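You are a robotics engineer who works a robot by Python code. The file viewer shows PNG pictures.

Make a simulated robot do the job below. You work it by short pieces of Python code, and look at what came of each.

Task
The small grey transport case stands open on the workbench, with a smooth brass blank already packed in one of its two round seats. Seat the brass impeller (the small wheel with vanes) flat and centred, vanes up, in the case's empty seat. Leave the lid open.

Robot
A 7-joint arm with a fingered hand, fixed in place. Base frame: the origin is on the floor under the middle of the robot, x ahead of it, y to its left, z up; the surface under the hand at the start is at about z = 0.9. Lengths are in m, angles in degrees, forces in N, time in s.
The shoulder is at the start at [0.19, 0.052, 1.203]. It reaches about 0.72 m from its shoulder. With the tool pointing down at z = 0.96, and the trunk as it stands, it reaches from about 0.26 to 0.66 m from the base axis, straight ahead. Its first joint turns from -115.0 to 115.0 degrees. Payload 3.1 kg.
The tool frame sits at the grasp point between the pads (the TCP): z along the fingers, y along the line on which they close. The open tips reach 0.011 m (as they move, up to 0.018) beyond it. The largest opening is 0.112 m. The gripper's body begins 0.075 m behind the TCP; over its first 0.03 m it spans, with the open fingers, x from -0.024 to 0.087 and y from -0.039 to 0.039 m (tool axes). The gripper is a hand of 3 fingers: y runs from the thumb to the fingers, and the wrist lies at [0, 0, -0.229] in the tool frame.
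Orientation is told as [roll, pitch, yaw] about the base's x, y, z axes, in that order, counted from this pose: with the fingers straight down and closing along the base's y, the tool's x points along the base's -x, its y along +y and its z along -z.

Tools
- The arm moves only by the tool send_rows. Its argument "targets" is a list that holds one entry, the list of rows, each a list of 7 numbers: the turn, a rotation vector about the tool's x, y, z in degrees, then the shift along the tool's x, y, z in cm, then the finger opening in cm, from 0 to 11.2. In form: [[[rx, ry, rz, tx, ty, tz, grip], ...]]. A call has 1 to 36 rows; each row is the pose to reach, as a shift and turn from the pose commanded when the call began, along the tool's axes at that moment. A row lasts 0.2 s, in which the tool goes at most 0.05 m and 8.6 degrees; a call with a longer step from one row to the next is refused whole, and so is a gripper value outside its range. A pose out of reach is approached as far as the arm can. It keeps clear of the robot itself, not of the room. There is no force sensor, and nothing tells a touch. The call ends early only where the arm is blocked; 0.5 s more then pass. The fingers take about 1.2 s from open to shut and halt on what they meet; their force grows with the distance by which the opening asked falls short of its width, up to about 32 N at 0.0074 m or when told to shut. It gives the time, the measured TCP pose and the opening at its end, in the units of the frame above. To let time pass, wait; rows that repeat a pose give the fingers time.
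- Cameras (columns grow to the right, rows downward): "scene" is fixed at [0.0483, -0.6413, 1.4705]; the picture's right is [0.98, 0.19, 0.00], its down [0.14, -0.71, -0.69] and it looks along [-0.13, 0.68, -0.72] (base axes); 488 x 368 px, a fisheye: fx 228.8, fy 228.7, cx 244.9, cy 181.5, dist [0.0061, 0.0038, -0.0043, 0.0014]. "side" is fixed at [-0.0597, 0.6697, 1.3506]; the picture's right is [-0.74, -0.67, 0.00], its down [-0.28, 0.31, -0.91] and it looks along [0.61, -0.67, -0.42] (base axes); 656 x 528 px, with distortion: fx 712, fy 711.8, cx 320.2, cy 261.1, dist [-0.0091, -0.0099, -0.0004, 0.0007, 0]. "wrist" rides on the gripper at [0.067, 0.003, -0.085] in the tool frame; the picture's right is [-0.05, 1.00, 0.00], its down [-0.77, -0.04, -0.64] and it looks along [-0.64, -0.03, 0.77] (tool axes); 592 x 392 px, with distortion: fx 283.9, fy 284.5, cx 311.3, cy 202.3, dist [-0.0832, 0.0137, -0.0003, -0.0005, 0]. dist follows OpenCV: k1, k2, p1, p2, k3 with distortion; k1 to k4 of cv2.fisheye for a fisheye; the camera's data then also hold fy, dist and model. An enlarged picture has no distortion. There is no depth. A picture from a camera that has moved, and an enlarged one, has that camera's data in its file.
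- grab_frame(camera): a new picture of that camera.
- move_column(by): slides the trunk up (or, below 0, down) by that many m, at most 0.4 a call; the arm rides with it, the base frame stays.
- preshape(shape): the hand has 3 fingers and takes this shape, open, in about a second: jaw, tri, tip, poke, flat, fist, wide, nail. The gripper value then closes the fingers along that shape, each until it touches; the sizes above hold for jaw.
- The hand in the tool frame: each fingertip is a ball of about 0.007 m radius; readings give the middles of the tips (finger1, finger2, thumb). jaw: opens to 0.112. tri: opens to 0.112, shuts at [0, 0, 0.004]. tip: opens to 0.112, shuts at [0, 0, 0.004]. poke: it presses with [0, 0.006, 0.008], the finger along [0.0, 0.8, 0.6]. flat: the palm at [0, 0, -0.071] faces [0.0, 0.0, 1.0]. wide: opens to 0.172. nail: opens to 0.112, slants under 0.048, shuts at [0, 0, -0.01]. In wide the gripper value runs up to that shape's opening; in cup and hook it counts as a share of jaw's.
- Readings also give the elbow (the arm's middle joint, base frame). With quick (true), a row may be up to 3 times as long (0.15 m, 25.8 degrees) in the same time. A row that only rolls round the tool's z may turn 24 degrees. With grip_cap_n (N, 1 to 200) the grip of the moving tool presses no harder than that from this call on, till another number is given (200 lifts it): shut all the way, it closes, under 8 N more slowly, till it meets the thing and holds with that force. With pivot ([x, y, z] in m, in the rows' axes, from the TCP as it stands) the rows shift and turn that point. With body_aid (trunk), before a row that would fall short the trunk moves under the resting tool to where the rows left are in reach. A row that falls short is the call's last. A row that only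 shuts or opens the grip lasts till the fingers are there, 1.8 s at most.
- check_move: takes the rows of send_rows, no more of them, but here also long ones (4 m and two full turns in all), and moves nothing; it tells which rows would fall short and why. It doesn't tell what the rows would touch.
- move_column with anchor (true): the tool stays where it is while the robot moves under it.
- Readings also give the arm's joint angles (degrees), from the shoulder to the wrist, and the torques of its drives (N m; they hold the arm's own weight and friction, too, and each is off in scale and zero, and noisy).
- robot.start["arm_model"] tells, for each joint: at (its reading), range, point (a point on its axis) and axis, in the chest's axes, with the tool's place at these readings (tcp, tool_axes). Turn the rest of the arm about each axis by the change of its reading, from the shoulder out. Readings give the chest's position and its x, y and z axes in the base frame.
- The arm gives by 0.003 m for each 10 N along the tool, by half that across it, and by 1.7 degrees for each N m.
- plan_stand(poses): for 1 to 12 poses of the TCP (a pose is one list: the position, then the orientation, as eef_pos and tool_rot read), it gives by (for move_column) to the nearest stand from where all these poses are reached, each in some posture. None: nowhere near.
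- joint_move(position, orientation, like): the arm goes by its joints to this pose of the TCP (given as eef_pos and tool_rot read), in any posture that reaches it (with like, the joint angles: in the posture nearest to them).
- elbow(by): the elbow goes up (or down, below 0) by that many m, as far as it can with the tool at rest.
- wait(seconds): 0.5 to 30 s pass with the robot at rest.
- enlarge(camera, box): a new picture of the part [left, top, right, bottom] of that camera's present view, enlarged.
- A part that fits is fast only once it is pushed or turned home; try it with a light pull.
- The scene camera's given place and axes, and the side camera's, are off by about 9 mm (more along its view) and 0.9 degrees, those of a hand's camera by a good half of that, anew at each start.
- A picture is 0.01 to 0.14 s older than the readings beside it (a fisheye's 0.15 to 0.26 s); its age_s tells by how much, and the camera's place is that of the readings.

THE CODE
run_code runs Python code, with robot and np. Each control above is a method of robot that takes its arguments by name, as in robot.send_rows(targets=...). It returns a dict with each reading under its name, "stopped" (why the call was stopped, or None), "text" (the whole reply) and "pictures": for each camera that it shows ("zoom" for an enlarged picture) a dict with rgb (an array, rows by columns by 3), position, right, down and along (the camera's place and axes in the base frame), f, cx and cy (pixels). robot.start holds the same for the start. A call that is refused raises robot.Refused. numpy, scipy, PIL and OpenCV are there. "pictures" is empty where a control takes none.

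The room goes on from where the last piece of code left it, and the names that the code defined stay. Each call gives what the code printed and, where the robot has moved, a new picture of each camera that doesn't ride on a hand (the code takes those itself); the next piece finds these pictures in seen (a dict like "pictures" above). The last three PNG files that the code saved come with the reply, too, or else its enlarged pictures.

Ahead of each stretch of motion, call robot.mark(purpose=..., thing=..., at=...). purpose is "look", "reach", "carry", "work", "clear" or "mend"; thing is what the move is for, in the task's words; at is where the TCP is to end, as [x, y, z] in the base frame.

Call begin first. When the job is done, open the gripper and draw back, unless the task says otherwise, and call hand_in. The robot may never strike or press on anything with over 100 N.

Request:
begin()

```text
The code runs in /workdir/runs/start0.
time: 0.0
eef_pos: [0.3858, 0.3275, 1.1869]
tool_rot: [-0.1, 0.1, -0.1]
opening: 0.1118
shape: jaw
fingertips: [[0.0098, 0.0616, 0.0051], [-0.0103, 0.0617, 0.0057], [-0.0005, -0.0627, 0.0042]]
joint angles: [-21.8, -32.7, 18.5, 84.7, 0.0, 76.7, -35.6]
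joint torques: [-0.27, 0.14, -9.41, -4.44, -0.04, 0.02, 0.03]
elbow: [0.2518, 0.1393, 1.4359]
trunk travel left (down, up): [-0.8, 0.19]
chest position: [0.0028, 0.0032, 1.2235]
chest axes: [[1.0, 0.0002, -0.0012], [-0.0002, 1.0, -0.0026], [0.0012, 0.0026, 1.0]]
at 0 s; pictures: scene, side
```

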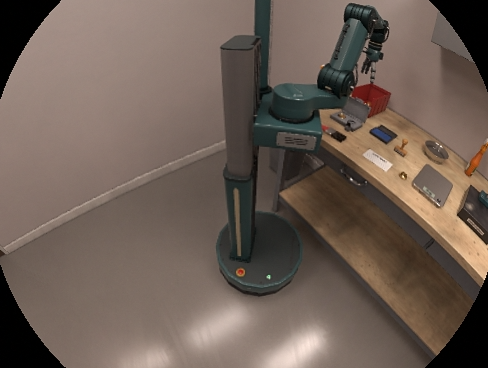

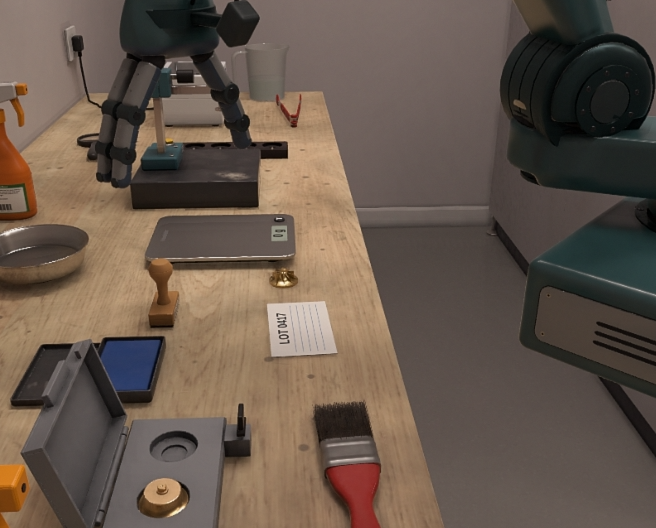

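```python
from PIL import Image
import cv2
print(robot.start.keys())
for k,v in robot.start['pictures'].items():
    print(k,{a:b for a,b in v.items() if a!='rgb'})
print(robot.start['arm_model'])
def save(p,name,scale=1):
    im=Image.fromarray(np.asarray(p['rgb']).astype(np.uint8))
    if scale!=1: im=im.resize((int(im.width*scale),int(im.height*scale)),Image.LANCZOS)
    im.save(name)
r=robot.grab_frame(camera='wrist'); w0=r['pictures']['wrist']; save(w0,'w0.png',2)
print({a:b for a,b in w0.items() if a!='rgb'})
r=robot.enlarge(camera='side',box=[243,245,323,309]); z_imp=r['pictures']['zoom']; save(z_imp,'z_imp.png')
print({a:b for a,b in z_imp.items() if a!='rgb'}, z_imp['rgb'].shape)
r=robot.enlarge(camera='side',box=[100,400,260,528]); z_case=r['pictures']['zoom']; save(z_case,'z_case.png')
print({a:b for a,b in z_case.items() if a!='rgb'})
```

```text
dict_keys(['stopped', 'text', 'time', 'eef_pos', 'tool_rot', 'opening', 'shape', 'fingertips', 'joint angles', 'joint torques', 'elbow', 'trunk travel left (down, up)', 'chest position', 'chest axes', 'pictures', 'arm_model'])
scene {'position': array([ 0.0483, -0.6413,  1.4705]), 'right': array([0.9816, 0.1912, 0.    ]), 'down': array([ 0.1385, -0.7111, -0.6894]), 'along': array([-0.1318,  0.6767, -0.7244]), 'f': 228.8, 'cx': 244.9, 'cy': 181.5, 'fy': 228.7, 'dist': array([ 0.0061,  0.0038, -0.0043,  0.0014]), 'model': 'fisheye', 'age_s': 0.224}
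wrist {'position': array([0.3186, 0.3317, 1.2734]), 'right': array([ 4.700e-02,  9.989e-01, -6.000e-04]), 'down': array([ 0.7717, -0.0358,  0.635 ]), 'along': array([ 0.6343, -0.0303, -0.7725]), 'f': 283.9, 'cx': 311.3, 'cy': 202.3, 'fy': 284.5, 'dist': array([-0.0832,  0.0137, -0.0003, -0.0005,  0.    ]), 'model': 'radial', 'age_s': 0.04}
side {'position': array([-0.0597,  0.6697,  1.3506]), 'right': array([-0.7421, -0.6703,  0.    ]), 'down': array([-0.2817,  0.3119, -0.9074]), 'along': array([ 0.6083, -0.6733, -0.4203]), 'f': 712.0, 'cx': 320.2, 'cy': 261.1, 'fy': 711.8, 'dist': array([-0.0091, -0.0099, -0.0004,  0.0007,  0.    ]), 'model': 'radial', 'age_s': 0.117}
{'at': [-21.78, -32.66, 18.52, 84.69, 0.04, 76.71, -35.57], 'range': [[-112.0, 112.0], [-135.0, 135.0], [-18.0, 155.0], [2.0, 147.0], [-164.0, 164.0], [-115.0, 115.0], [-172.0, 172.0]], 'point': [[0.0587, -0.0029, -0.0998], [0.1886, 0.0489, -0.0195], [0.1886, 0.0488, 0.0005], [0.2502, 0.1349, 0.2134], [0.2958, 0.1987, 0.2296], [0.3833, 0.3211, 0.1947], [0.3834, 0.3214, 0.1247]], 'axis': [[0.0012, 0.0026, -1.0], [0.0012, 0.0026, -1.0], [-0.8135, 0.5815, 0.0005], [-0.8135, 0.5815, 0.0005], [0.5664, 0.7926, -0.2258], [-0.8134, 0.5816, 0.0012], [0.0014, 0.0041, -1.0]], 'slides': [False, False, False, False, False, False, False], 'tcp': [0.3836, 0.322, -0.034], 'tool_axes': [[-1.0, -0.0001, -0.0014], [-0.0001, 1.0, 0.0041], [0.0014, 0.0041, -1.0]]}
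{'position': array([0.3186, 0.3317, 1.2734]), 'right': array([ 4.700e-02,  9.989e-01, -6.000e-04]), 'down': array([ 0.7717, -0.0358,  0.635 ]), 'along': array([ 0.6343, -0.0303, -0.7725]), 'f': 283.9, 'cx': 311.3, 'cy': 202.3, 'fy': 284.5, 'dist': array([-0.0832,  0.0137, -0.0003, -0.0005,  0.    ]), 'model': 'radial', 'age_s': 0.04}
{'position': array([-0.0597,  0.6697,  1.3506]), 'right': array([-0.7421, -0.6703,  0.    ]), 'down': array([-0.2817,  0.3119, -0.9074]), 'along': array([ 0.6083, -0.6733, -0.4203]), 'f': 5834.4, 'cx': 632.7, 'cy': 133.0, 'age_s': 0.117} (527, 656, 3)
{'position': array([-0.0597,  0.6697,  1.3506]), 'right': array([-0.7421, -0.6703,  0.    ]), 'down': array([-0.2817,  0.3119, -0.9074]), 'along': array([ 0.6083, -0.6733, -0.4203]), 'f': 2903.7, 'cx': 901.5, 'cy': -566.3, 'age_s': 0.117}
at 0 s; pictures: w0.png, z_imp.png, z_case.png
```

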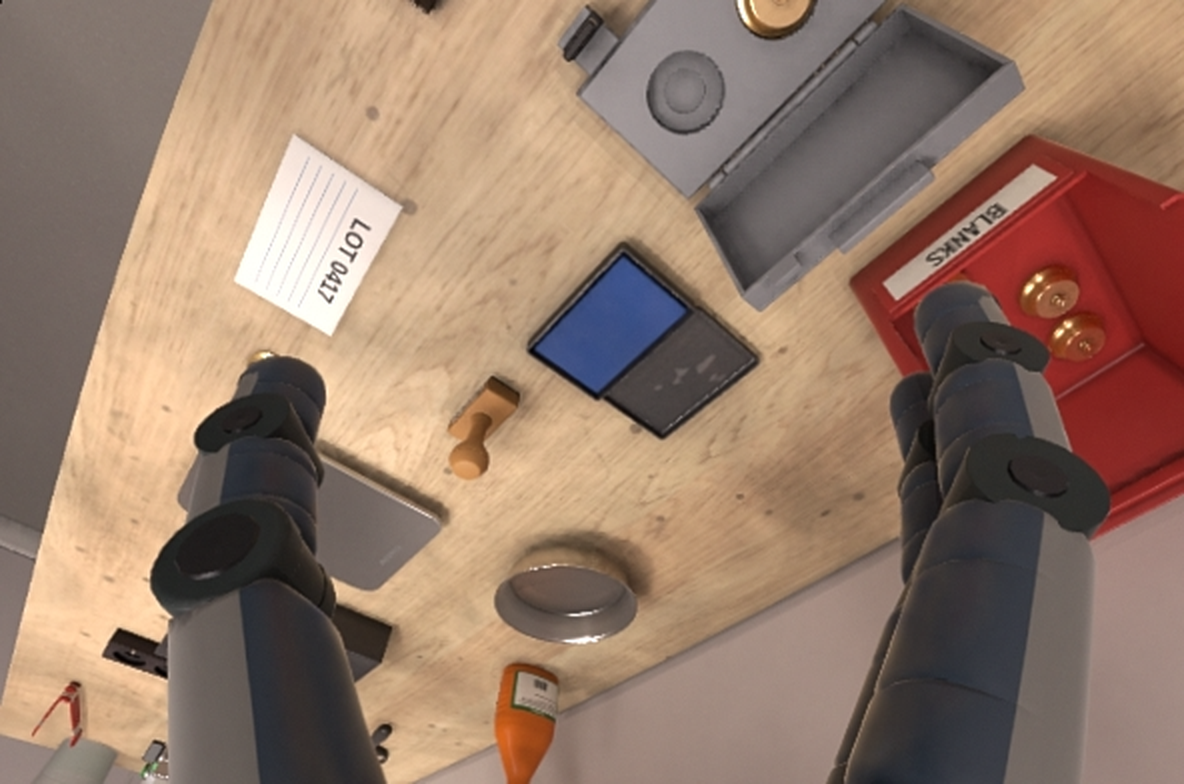

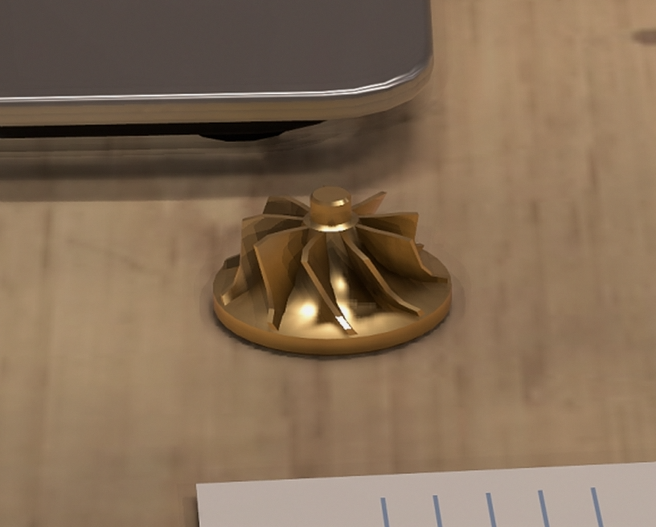

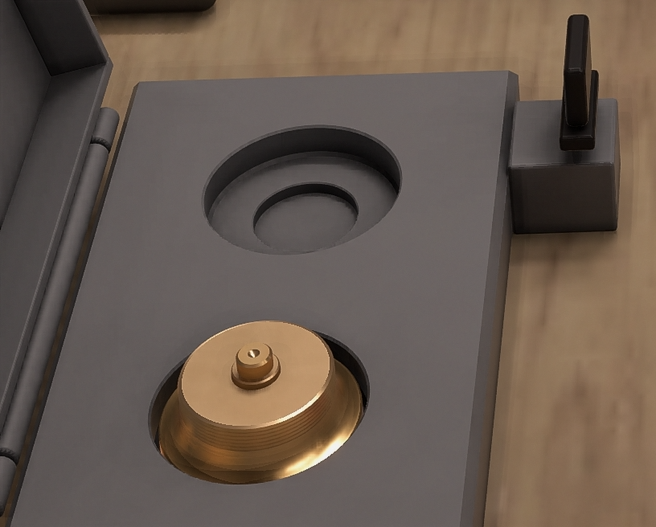

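```python
def ray(p,u,v):
    f=p['f']; fy=p.get('fy',f)
    K=np.array([[f,0,p['cx']],[0,fy,p['cy']],[0,0,1.]])
    pt=np.array([[[u,v]]],float)
    if 'dist' in p and p.get('model')=='fisheye':
        x,y=cv2.fisheye.undistortPoints(pt,K,np.array(p['dist'],float)).ravel()
    elif 'dist' in p:
        x,y=cv2.undistortPointsIter(pt,K,np.array(p['dist'],float),None,None,(3,100,1e-10)).ravel()
    else:
        x,y=(u-p['cx'])/f,(v-p['cy'])/fy
    d=x*np.array(p['right'])+y*np.array(p['down'])+np.array(p['along'])
    return np.array(p['position'],float), d/np.linalg.norm(d)
def onz(p,u,v,z):
    o,d=ray(p,u,v); return o+d*(z-o[2])/d[2]
def proj(p,X):
    X=np.atleast_2d(X)-np.array(p['position']); 
    c=np.stack([X@p['right'],X@p['down'],X@p['along']],1)
    f=p['f']; fy=p.get('fy',f)
    K=np.array([[f,0,p['cx']],[0,fy,p['cy']],[0,0,1.]])
    if p.get('model')=='fisheye':
        return cv2.fisheye.projectPoints(c[None],np.zeros(3),np.zeros(3),K,np.array(p['dist'],float))[0].reshape(-1,2)
    return cv2.projectPoints(c,np.zeros(3),np.zeros(3),K,np.array(p.get('dist',np.zeros(5)),float))[0].reshape(-1,2)
def tri(rs):
    A=np.zeros((3,3));b=np.zeros(3)
    for o,d in rs:
        M=np.eye(3)-np.outer(d,d);A+=M;b+=M@o
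    X=np.linalg.solve(A,b)
    return X,[np.linalg.norm(np.cross(X-o,d)) for o,d in rs]
side0=robot.start['pictures']['side']; scene0=robot.start['pictures']['scene']
print('imp',onz(z_imp,332,300,0.9), onz(z_imp,213,293,0.9),onz(z_imp,452,285,0.9))
print('seat',tri([ray(z_case,303,189),ray(w0,686/2,91/2)]))
for s,w in [((267,304),(333,335)),((324,301),(235,279)),((337,352),(295,135)),((271,356),(403,206))]:
    print('card',tri([ray(side0,*s),ray(w0,w[0]/2,w[1]/2)]))
r=robot.enlarge(camera='wrist',box=[270,0,430,110]); zw_case=r['pictures']['zoom']; save(zw_case,'zw_case.png',2)
r=robot.enlarge(camera='scene',box=[320,90,440,210]); zs=r['pictures']['zoom']; save(zs,'zs.png',2)
r=robot.enlarge(camera='side',box=[130,190,390,400]); z2=r['pictures']['zoom']; save(z2,'z2.png',1.5)
```

```text
imp [0.58497492 0.03376735 0.9       ] [0.60221375 0.04567137 0.9       ] [0.57360552 0.0156183  0.9       ]
seat (array([0.38599004, 0.36871812, 0.92061694]), [np.float64(0.00589827043894573), np.float64(0.005898270438945659)])
card (array([0.54252951, 0.10027339, 0.90655693]), [np.float64(0.004906961736331468), np.float64(0.004906961736331543)])
card (array([0.48768666, 0.04861404, 0.91169452]), [np.float64(0.005622041895999829), np.float64(0.0056220418959999794)])
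card (array([0.39591493, 0.12972839, 0.90903436]), [np.float64(0.004727024928489453), np.float64(0.004727024928489501)])
card (array([0.44688597, 0.18514248, 0.90713722]), [np.float64(0.005758689779204232), np.float64(0.0057586897792043755)])
at 0 s; pictures: zw_case.png, zs.png, z2.png
```

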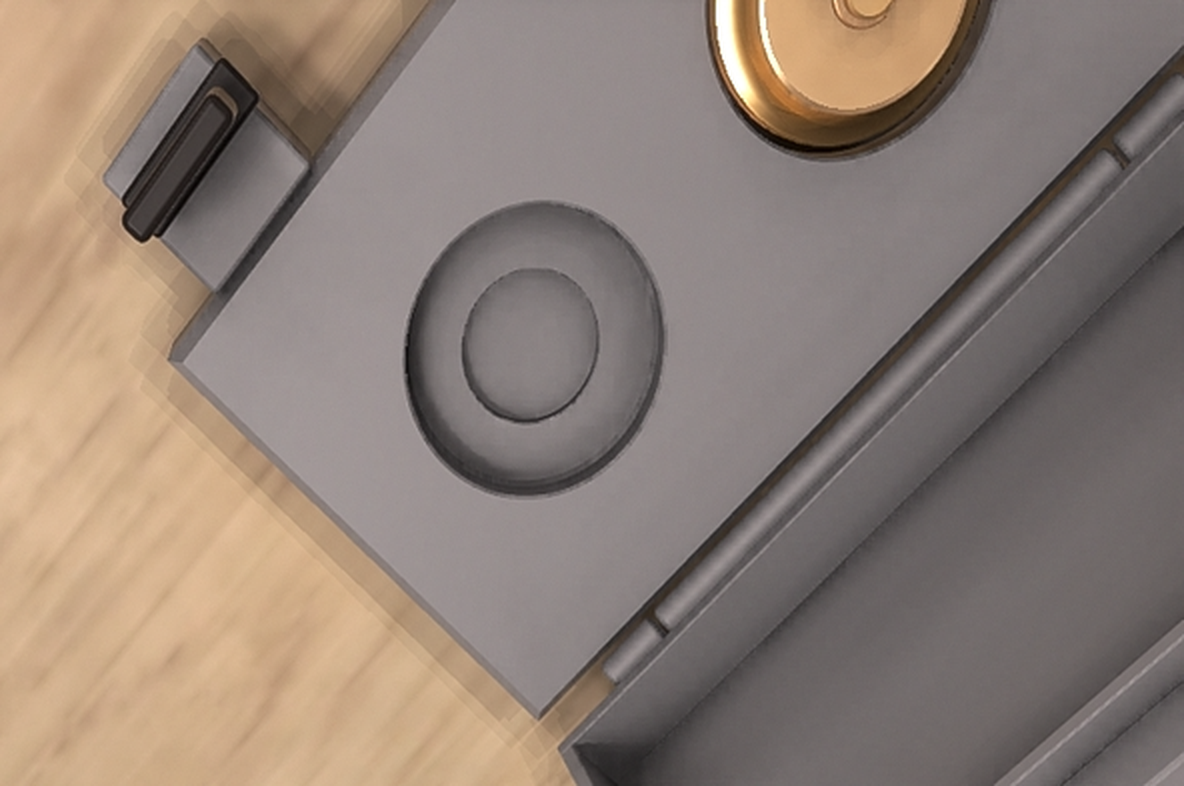

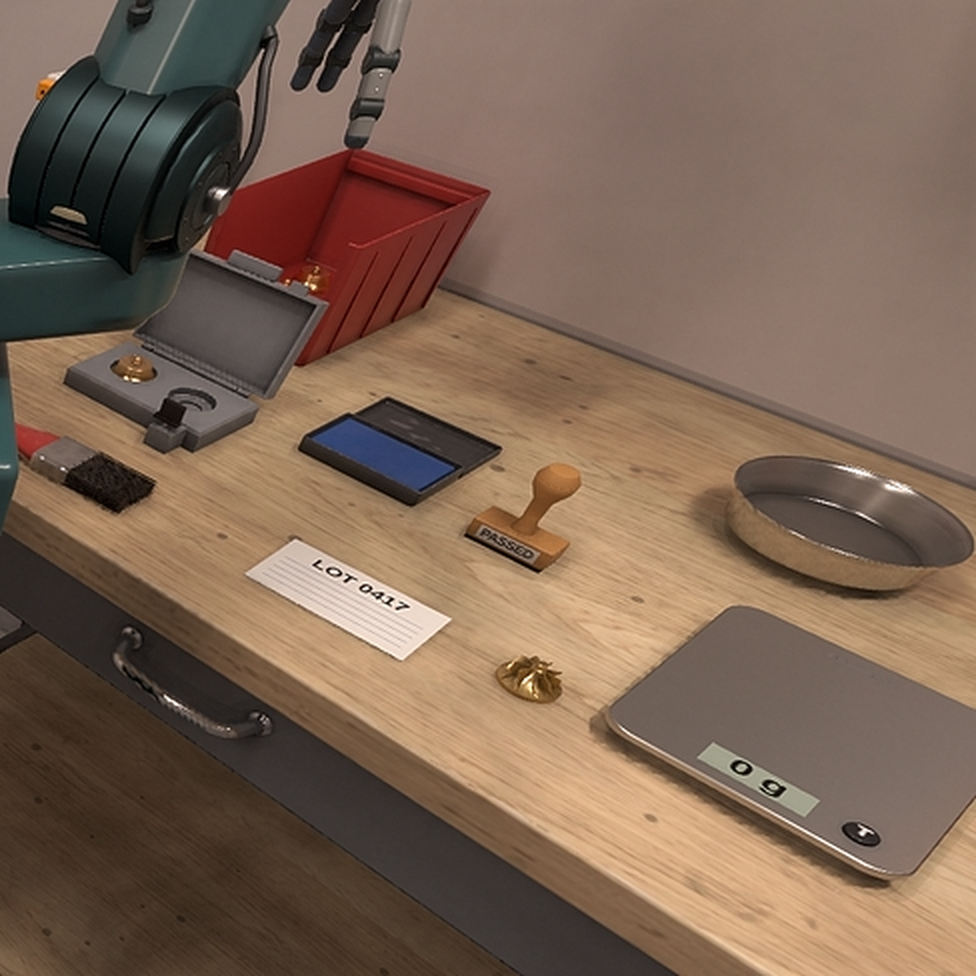

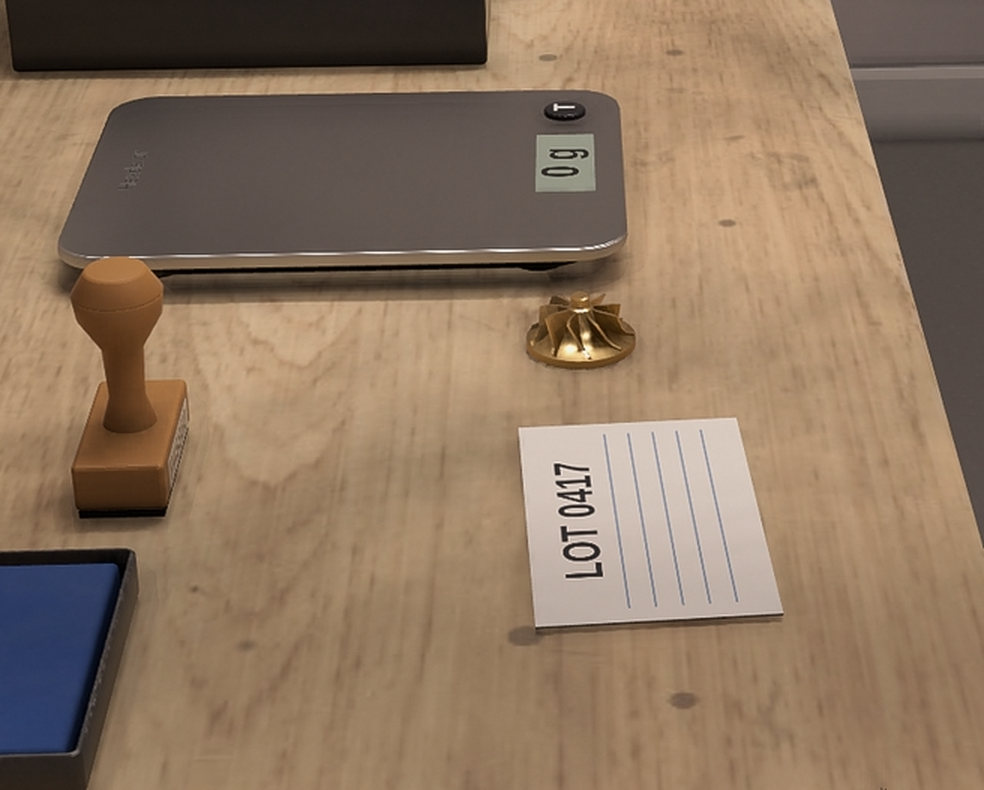

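```python
def Z(cam,box,name=None,scale=1):
    r=robot.enlarge(camera=cam,box=[int(b) for b in box]); p=r['pictures']['zoom']
    if name: save(p,name,scale)
    return p
r=robot.grab_frame(camera='wrist'); print(r['text']); print(r.keys())
T0={}
for i,x in enumerate(range(60,480,100)):
    for j,y in enumerate(range(0,260,66)):
        T0[i,j]=Z('wrist',[x,y,x+120,y+80])
zw_seat0=Z('wrist',[298,15,390,76],'a.png',2)
zs_seat=Z('side',[125,412,225,492],'b.png',2)
zs_imp=Z('side',[256,256,310,299],'c.png',2)
for p in (zw_seat0,zs_seat,zs_imp): print({a:b for a,b in p.items() if a!='rgb'},p['rgb'].shape)
```

```text
taken
dict_keys(['stopped', 'text', 'taken', 'pictures'])
{'position': array([0.3186, 0.3317, 1.2734]), 'right': array([ 4.700e-02,  9.989e-01, -6.000e-04]), 'down': array([ 0.7717, -0.0358,  0.635 ]), 'along': array([ 0.6343, -0.0303, -0.7725]), 'f': 1666.5, 'cx': 94.9, 'cy': 1144.4, 'age_s': 0.04} (393, 592, 3)
{'position': array([-0.0597,  0.6697,  1.3506]), 'right': array([-0.7421, -0.6703,  0.    ]), 'down': array([-0.2817,  0.3119, -0.9074]), 'along': array([ 0.6083, -0.6733, -0.4203]), 'f': 4649.2, 'cx': 1278.3, 'cy': -986.1, 'age_s': 0.117} (527, 656, 3)
{'position': array([-0.0597,  0.6697,  1.3506]), 'right': array([-0.7421, -0.6703,  0.    ]), 'down': array([-0.2817,  0.3119, -0.9074]), 'along': array([ 0.6083, -0.6733, -0.4203]), 'f': 8648.5, 'cx': 779.9, 'cy': 64.1, 'age_s': 0.117} (527, 656, 3)
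at 0 s; pictures: a.png, b.png, c.png
```

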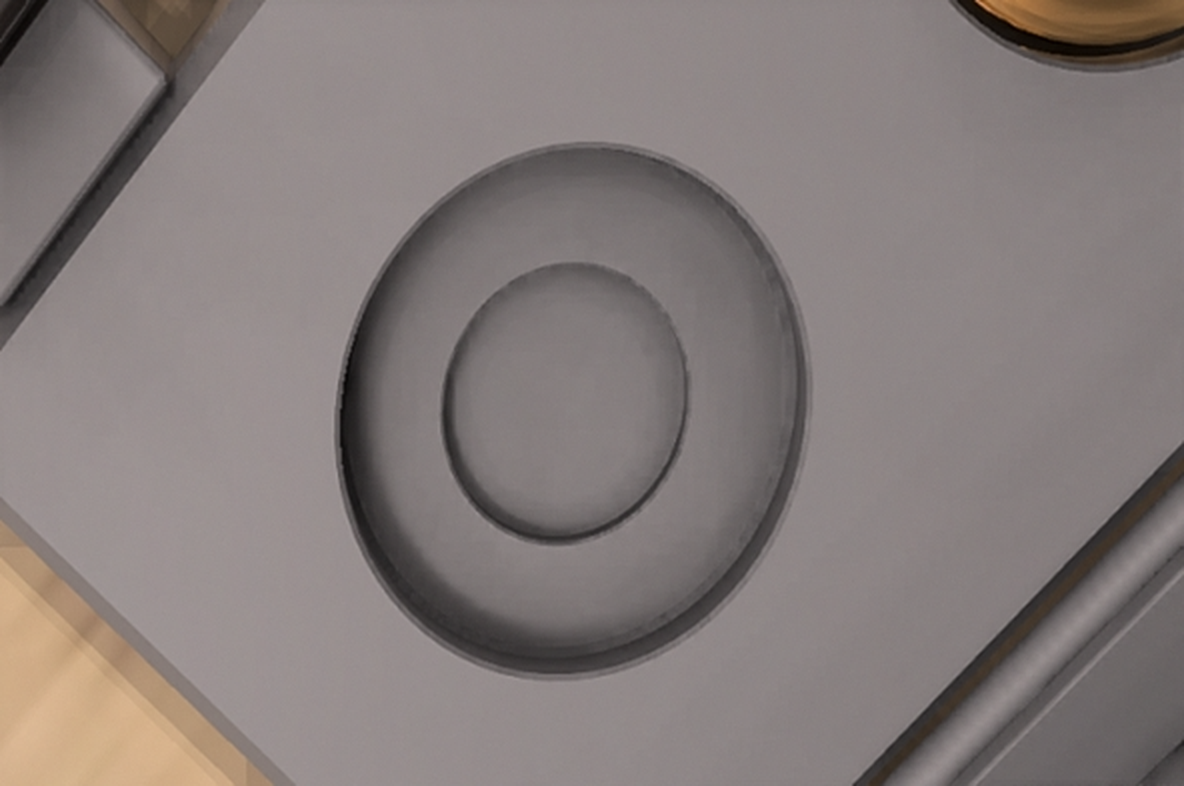

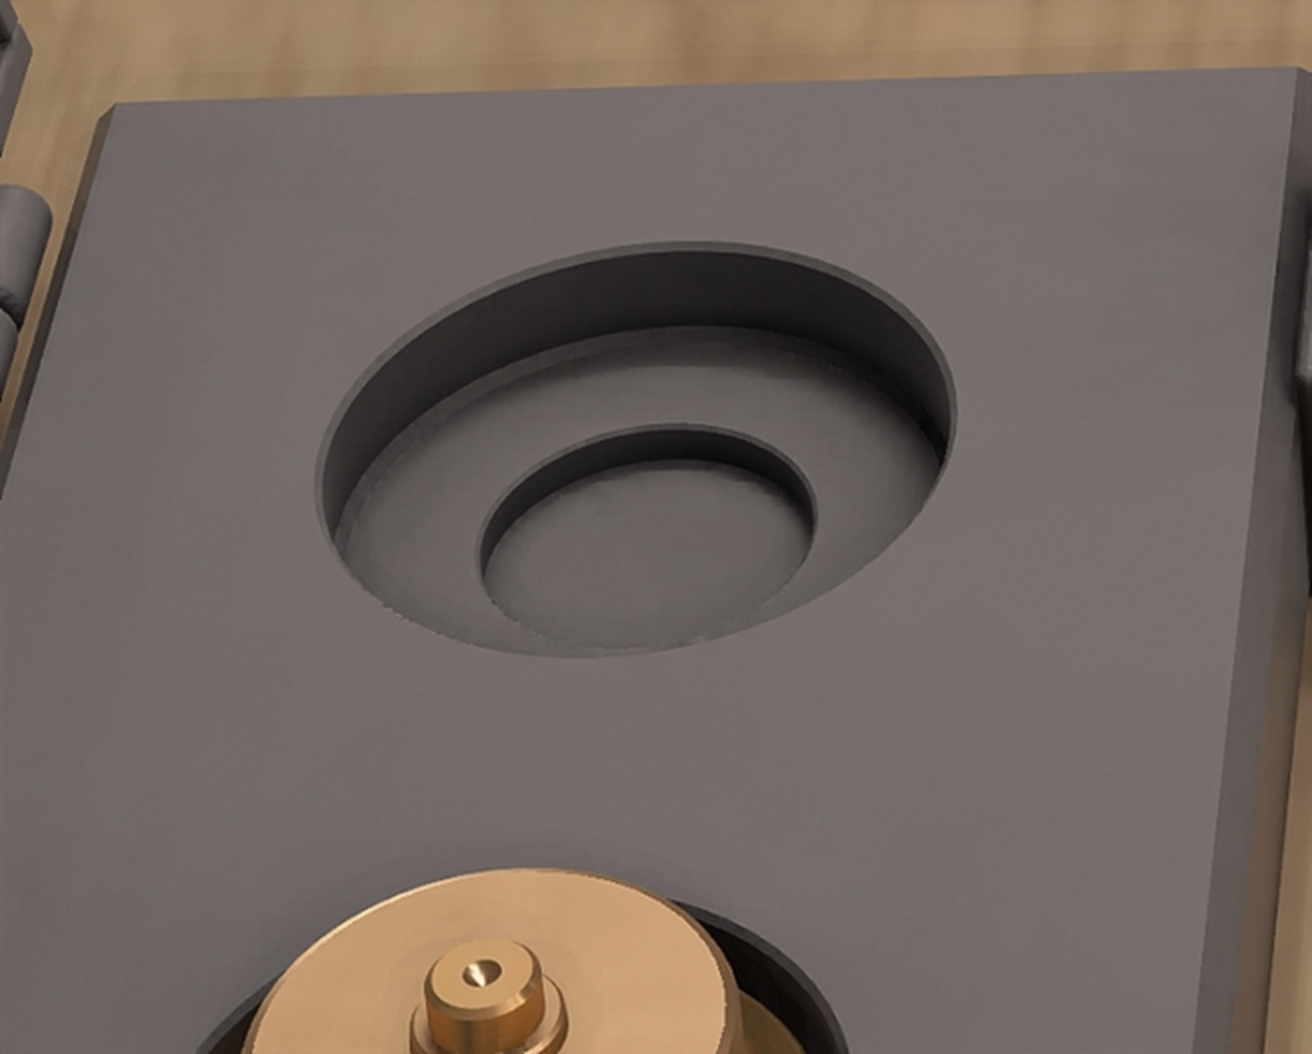

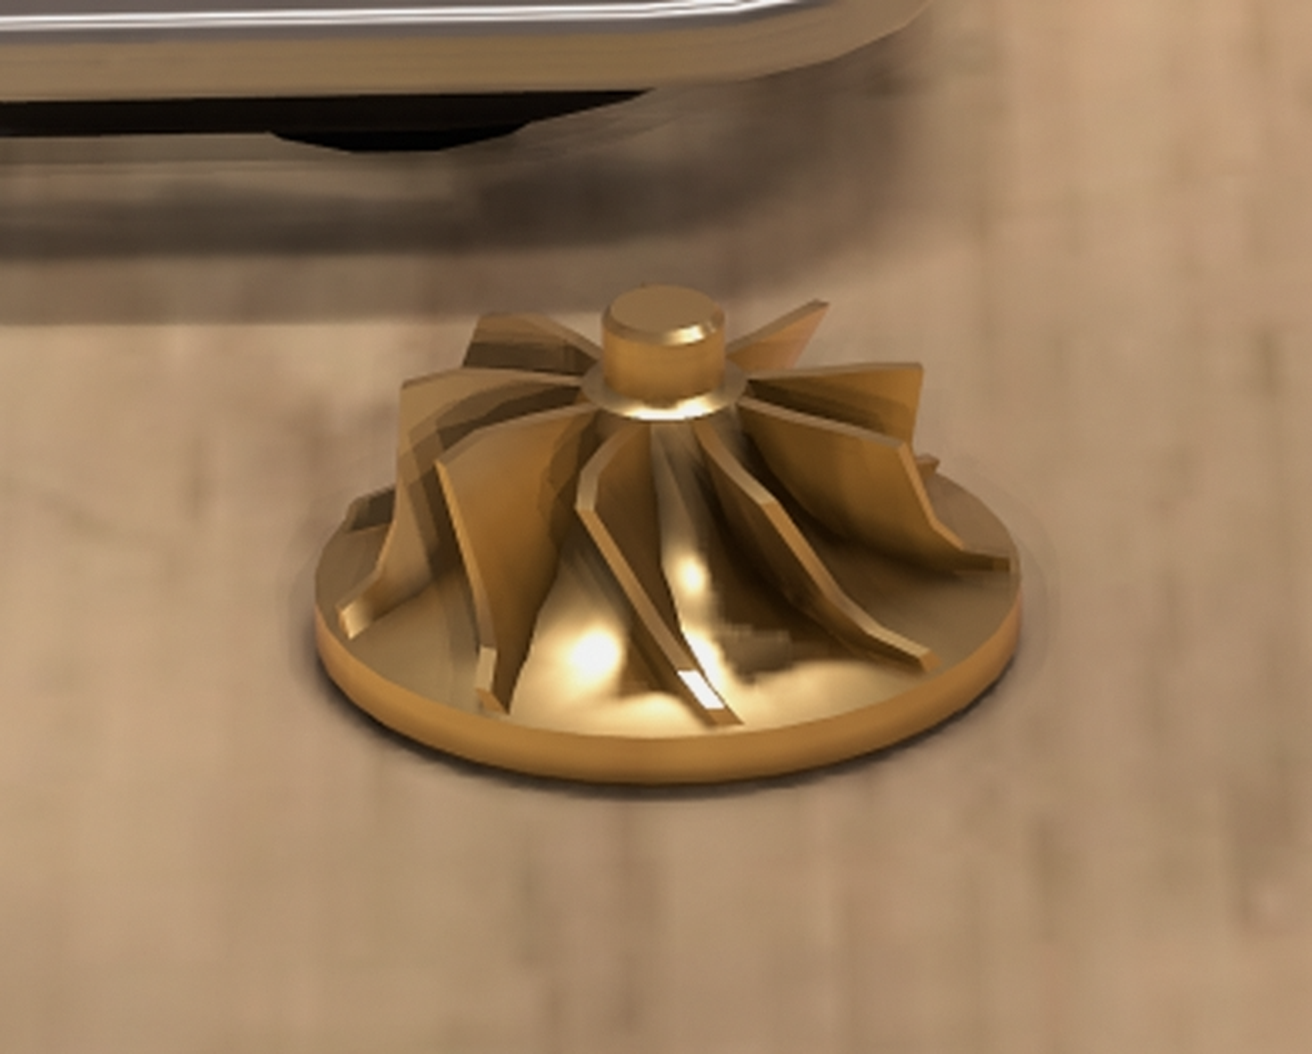

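```python
from scipy.spatial.transform import Rotation as Rot
R0=np.diag([-1.,1,-1])
def Rof(rpy): return Rot.from_euler('xyz',rpy,degrees=True).as_matrix()@R0
def pose(r): return np.array(r['eef_pos'],float),Rof(r['tool_rot'])
st0=robot.start
p0,Rt0=pose(st0)
tips0=np.array(st0['fingertips'])
print(st0['eef_pos'],st0['tool_rot'])
print('cam in tool',Rt0.T@(w0['position']-p0), Rt0.T@w0['right'],Rt0.T@w0['down'],Rt0.T@w0['along'])
def overlay(p,pts=(),circles=(),scale=2,name=None):
    im=cv2.resize(np.asarray(p['rgb']).astype(np.uint8),None,fx=scale,fy=scale,interpolation=cv2.INTER_CUBIC).copy()
    for X in pts:
        u=(proj(p,X)[0]+.5)*scale-.5
        if np.all(np.abs(u)<1e4): cv2.drawMarker(im,(int(round(u[0])),int(round(u[1]))),(0,255,0),cv2.MARKER_CROSS,12,1)
    for C in circles:
        u=(proj(p,C)+.5)*scale-.5
        for a in u:
            if np.all(np.abs(a)<1e4): cv2.circle(im,(int(round(a[0])),int(round(a[1]))),1,(0,255,0),-1)
    if name: Image.fromarray(im).save(name)
    return im
def sph(p,c,r,n=60):
    d=c-p['position'];L=np.linalg.norm(d);d=d/L
    a=np.cross(d,[0.3,0.2,1]);a/=np.linalg.norm(a);b=np.cross(d,a)
    t=np.linspace(0,2*np.pi,n,endpoint=False)
    rr=r*np.sqrt(1-(r/L)**2)
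    return c-d*r*r/L+rr*(np.outer(np.cos(t),a)+np.outer(np.sin(t),b))
def circ(c,r,n=90,R=np.eye(3)):
    t=np.linspace(0,2*np.pi,n,endpoint=False)
    return np.array(c)+r*np.stack([np.cos(t),np.sin(t),0*t],1)@R.T
tw=[p0+Rt0@t for t in tips0]
zw_th0=Z('wrist',[85,160,205,240]); zw_f0=Z('wrist',[425,130,545,210])
zs_f0=Z('side',[85,90,265,200])
a=overlay(zw_th0,tw,[sph(zw_th0,t,.007) for t in tw],name='a.png')
b=overlay(zw_f0,tw,[sph(zw_f0,t,.007) for t in tw],name='b.png')
c=overlay(zs_f0,tw,[sph(zs_f0,t,.007) for t in tw],name='c.png')
```

```text
[0.3858, 0.3275, 1.1869] [-0.1, 0.1, -0.1]
cam in tool [ 0.0673581   0.00393194 -0.08638956] [-0.0452575   0.9989799  -0.00122254] [-0.77065185 -0.03556366 -0.63628491] [-0.63569922 -0.02784652  0.77144145]
at 0 s; pictures: a.png, b.png, c.png
```

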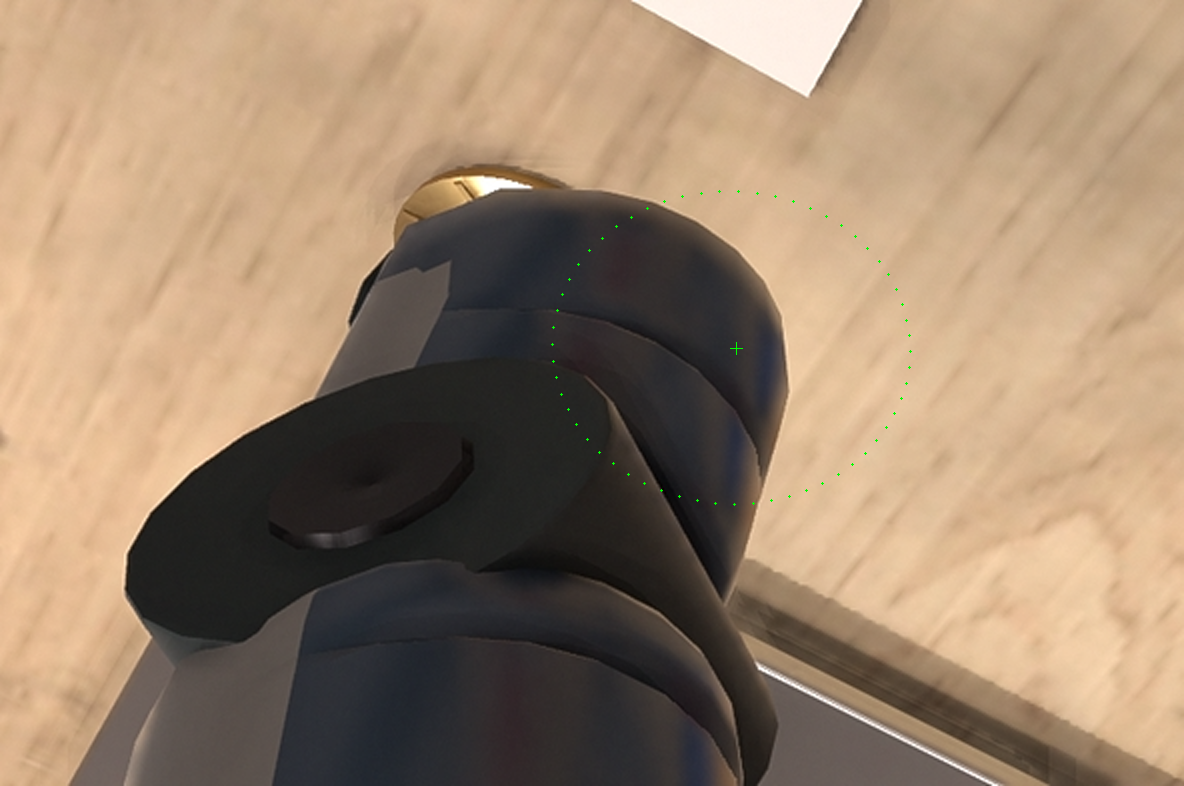

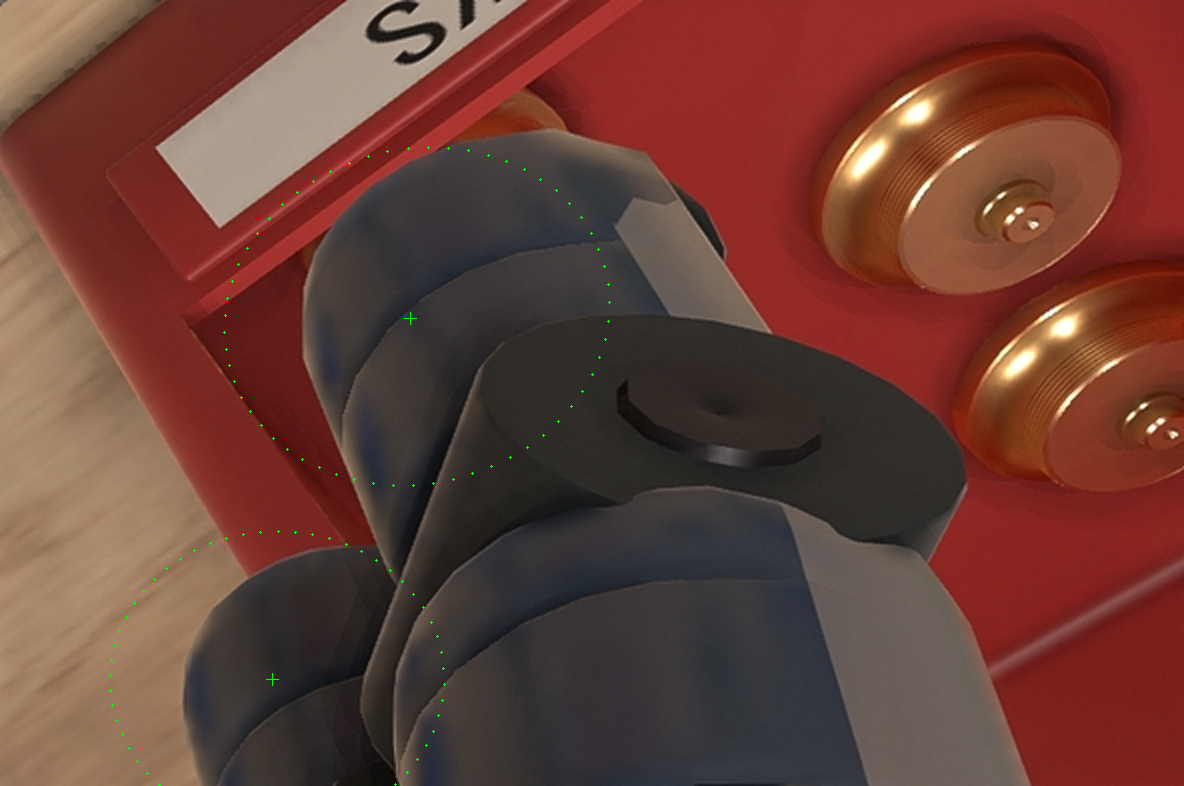

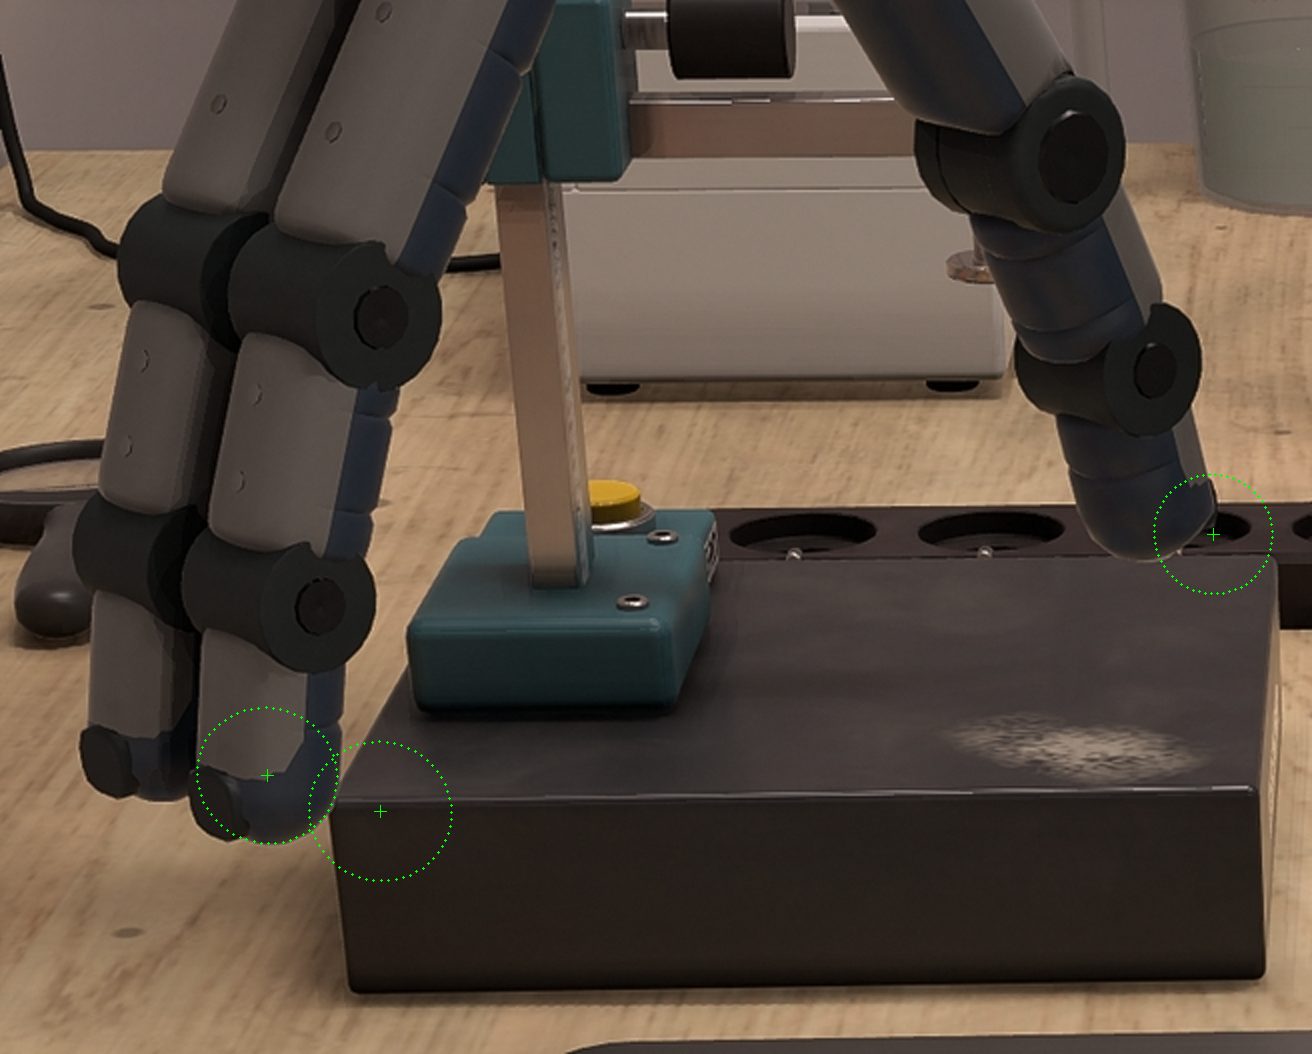

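```python
S_t=[Z('side',[x,y,x+164,y+132]) for x in (0,130,260) for y in (170,285,396)]
C_t=[Z('scene',[x,y,x+64,y+48]) for x in (325,370) for y in (105,135,165)]
class View:
    def __init__(s,kind,pics,tool=None):
        s.kind=kind; s.pics=pics; p=pics[0]
        s.o=np.array(p['position'],float)
        M=np.stack([p['right'],p['down'],p['along']],1); U,_,Vt=np.linalg.svd(M); s.R=U@Vt
        s.tool=tool; s.oc=s.o.copy(); s.Rc=s.R.copy()
    def cal(s,p):
        q=dict(p); q['position']=s.oc; q['right'],q['down'],q['along']=s.Rc.T; return q
def nrm(p,u,v):
    q=dict(p); q['right'],q['down'],q['along']=np.eye(3)
    d=ray(q,u,v)[1]; return d
V={'side':View('side',S_t),'scene':View('scene',C_t),'w0':View('wrist',list(T0.values()),(p0,Rt0))}
def ortho(v,z,x0=0.30,x1=0.75,y0=-0.05,y1=0.48,res=0.0005):
    xs=np.arange(x0,x1,res); ys=np.arange(y0,y1,res)
    X,Y=np.meshgrid(xs,ys[::-1]); P=np.stack([X,Y,np.full_like(X,z)],-1)
    c=(P-v.oc)@v.Rc
    out=np.zeros(X.shape+(3,),np.float32); W=np.zeros(X.shape,np.float32)
    for p in v.pics:
        u=(c[...,0]/c[...,2]*p['f']+p['cx']).astype(np.float32); w=(c[...,1]/c[...,2]*p['f']+p['cy']).astype(np.float32)
        h,wd=p['rgb'].shape[:2]
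        wt=np.clip(np.minimum(np.minimum(u,wd-1-u),np.minimum(w,h-1-w)),0,60)*(c[...,2]>0)
        im=cv2.remap(cv2.GaussianBlur(np.asarray(p['rgb']).astype(np.float32),(0,0),0.7),u,w,cv2.INTER_LINEAR)
        out+=im*wt[...,None]; W+=wt
    out/=np.maximum(W,1e-6)[...,None]
    return out.astype(np.uint8),W>0,P
for k,n in zip(V,'abc'):
    Image.fromarray(ortho(V[k],0.9)[0]).save(n+'.png')
```

```text
at 0 s; pictures: a.png, b.png, c.png
```

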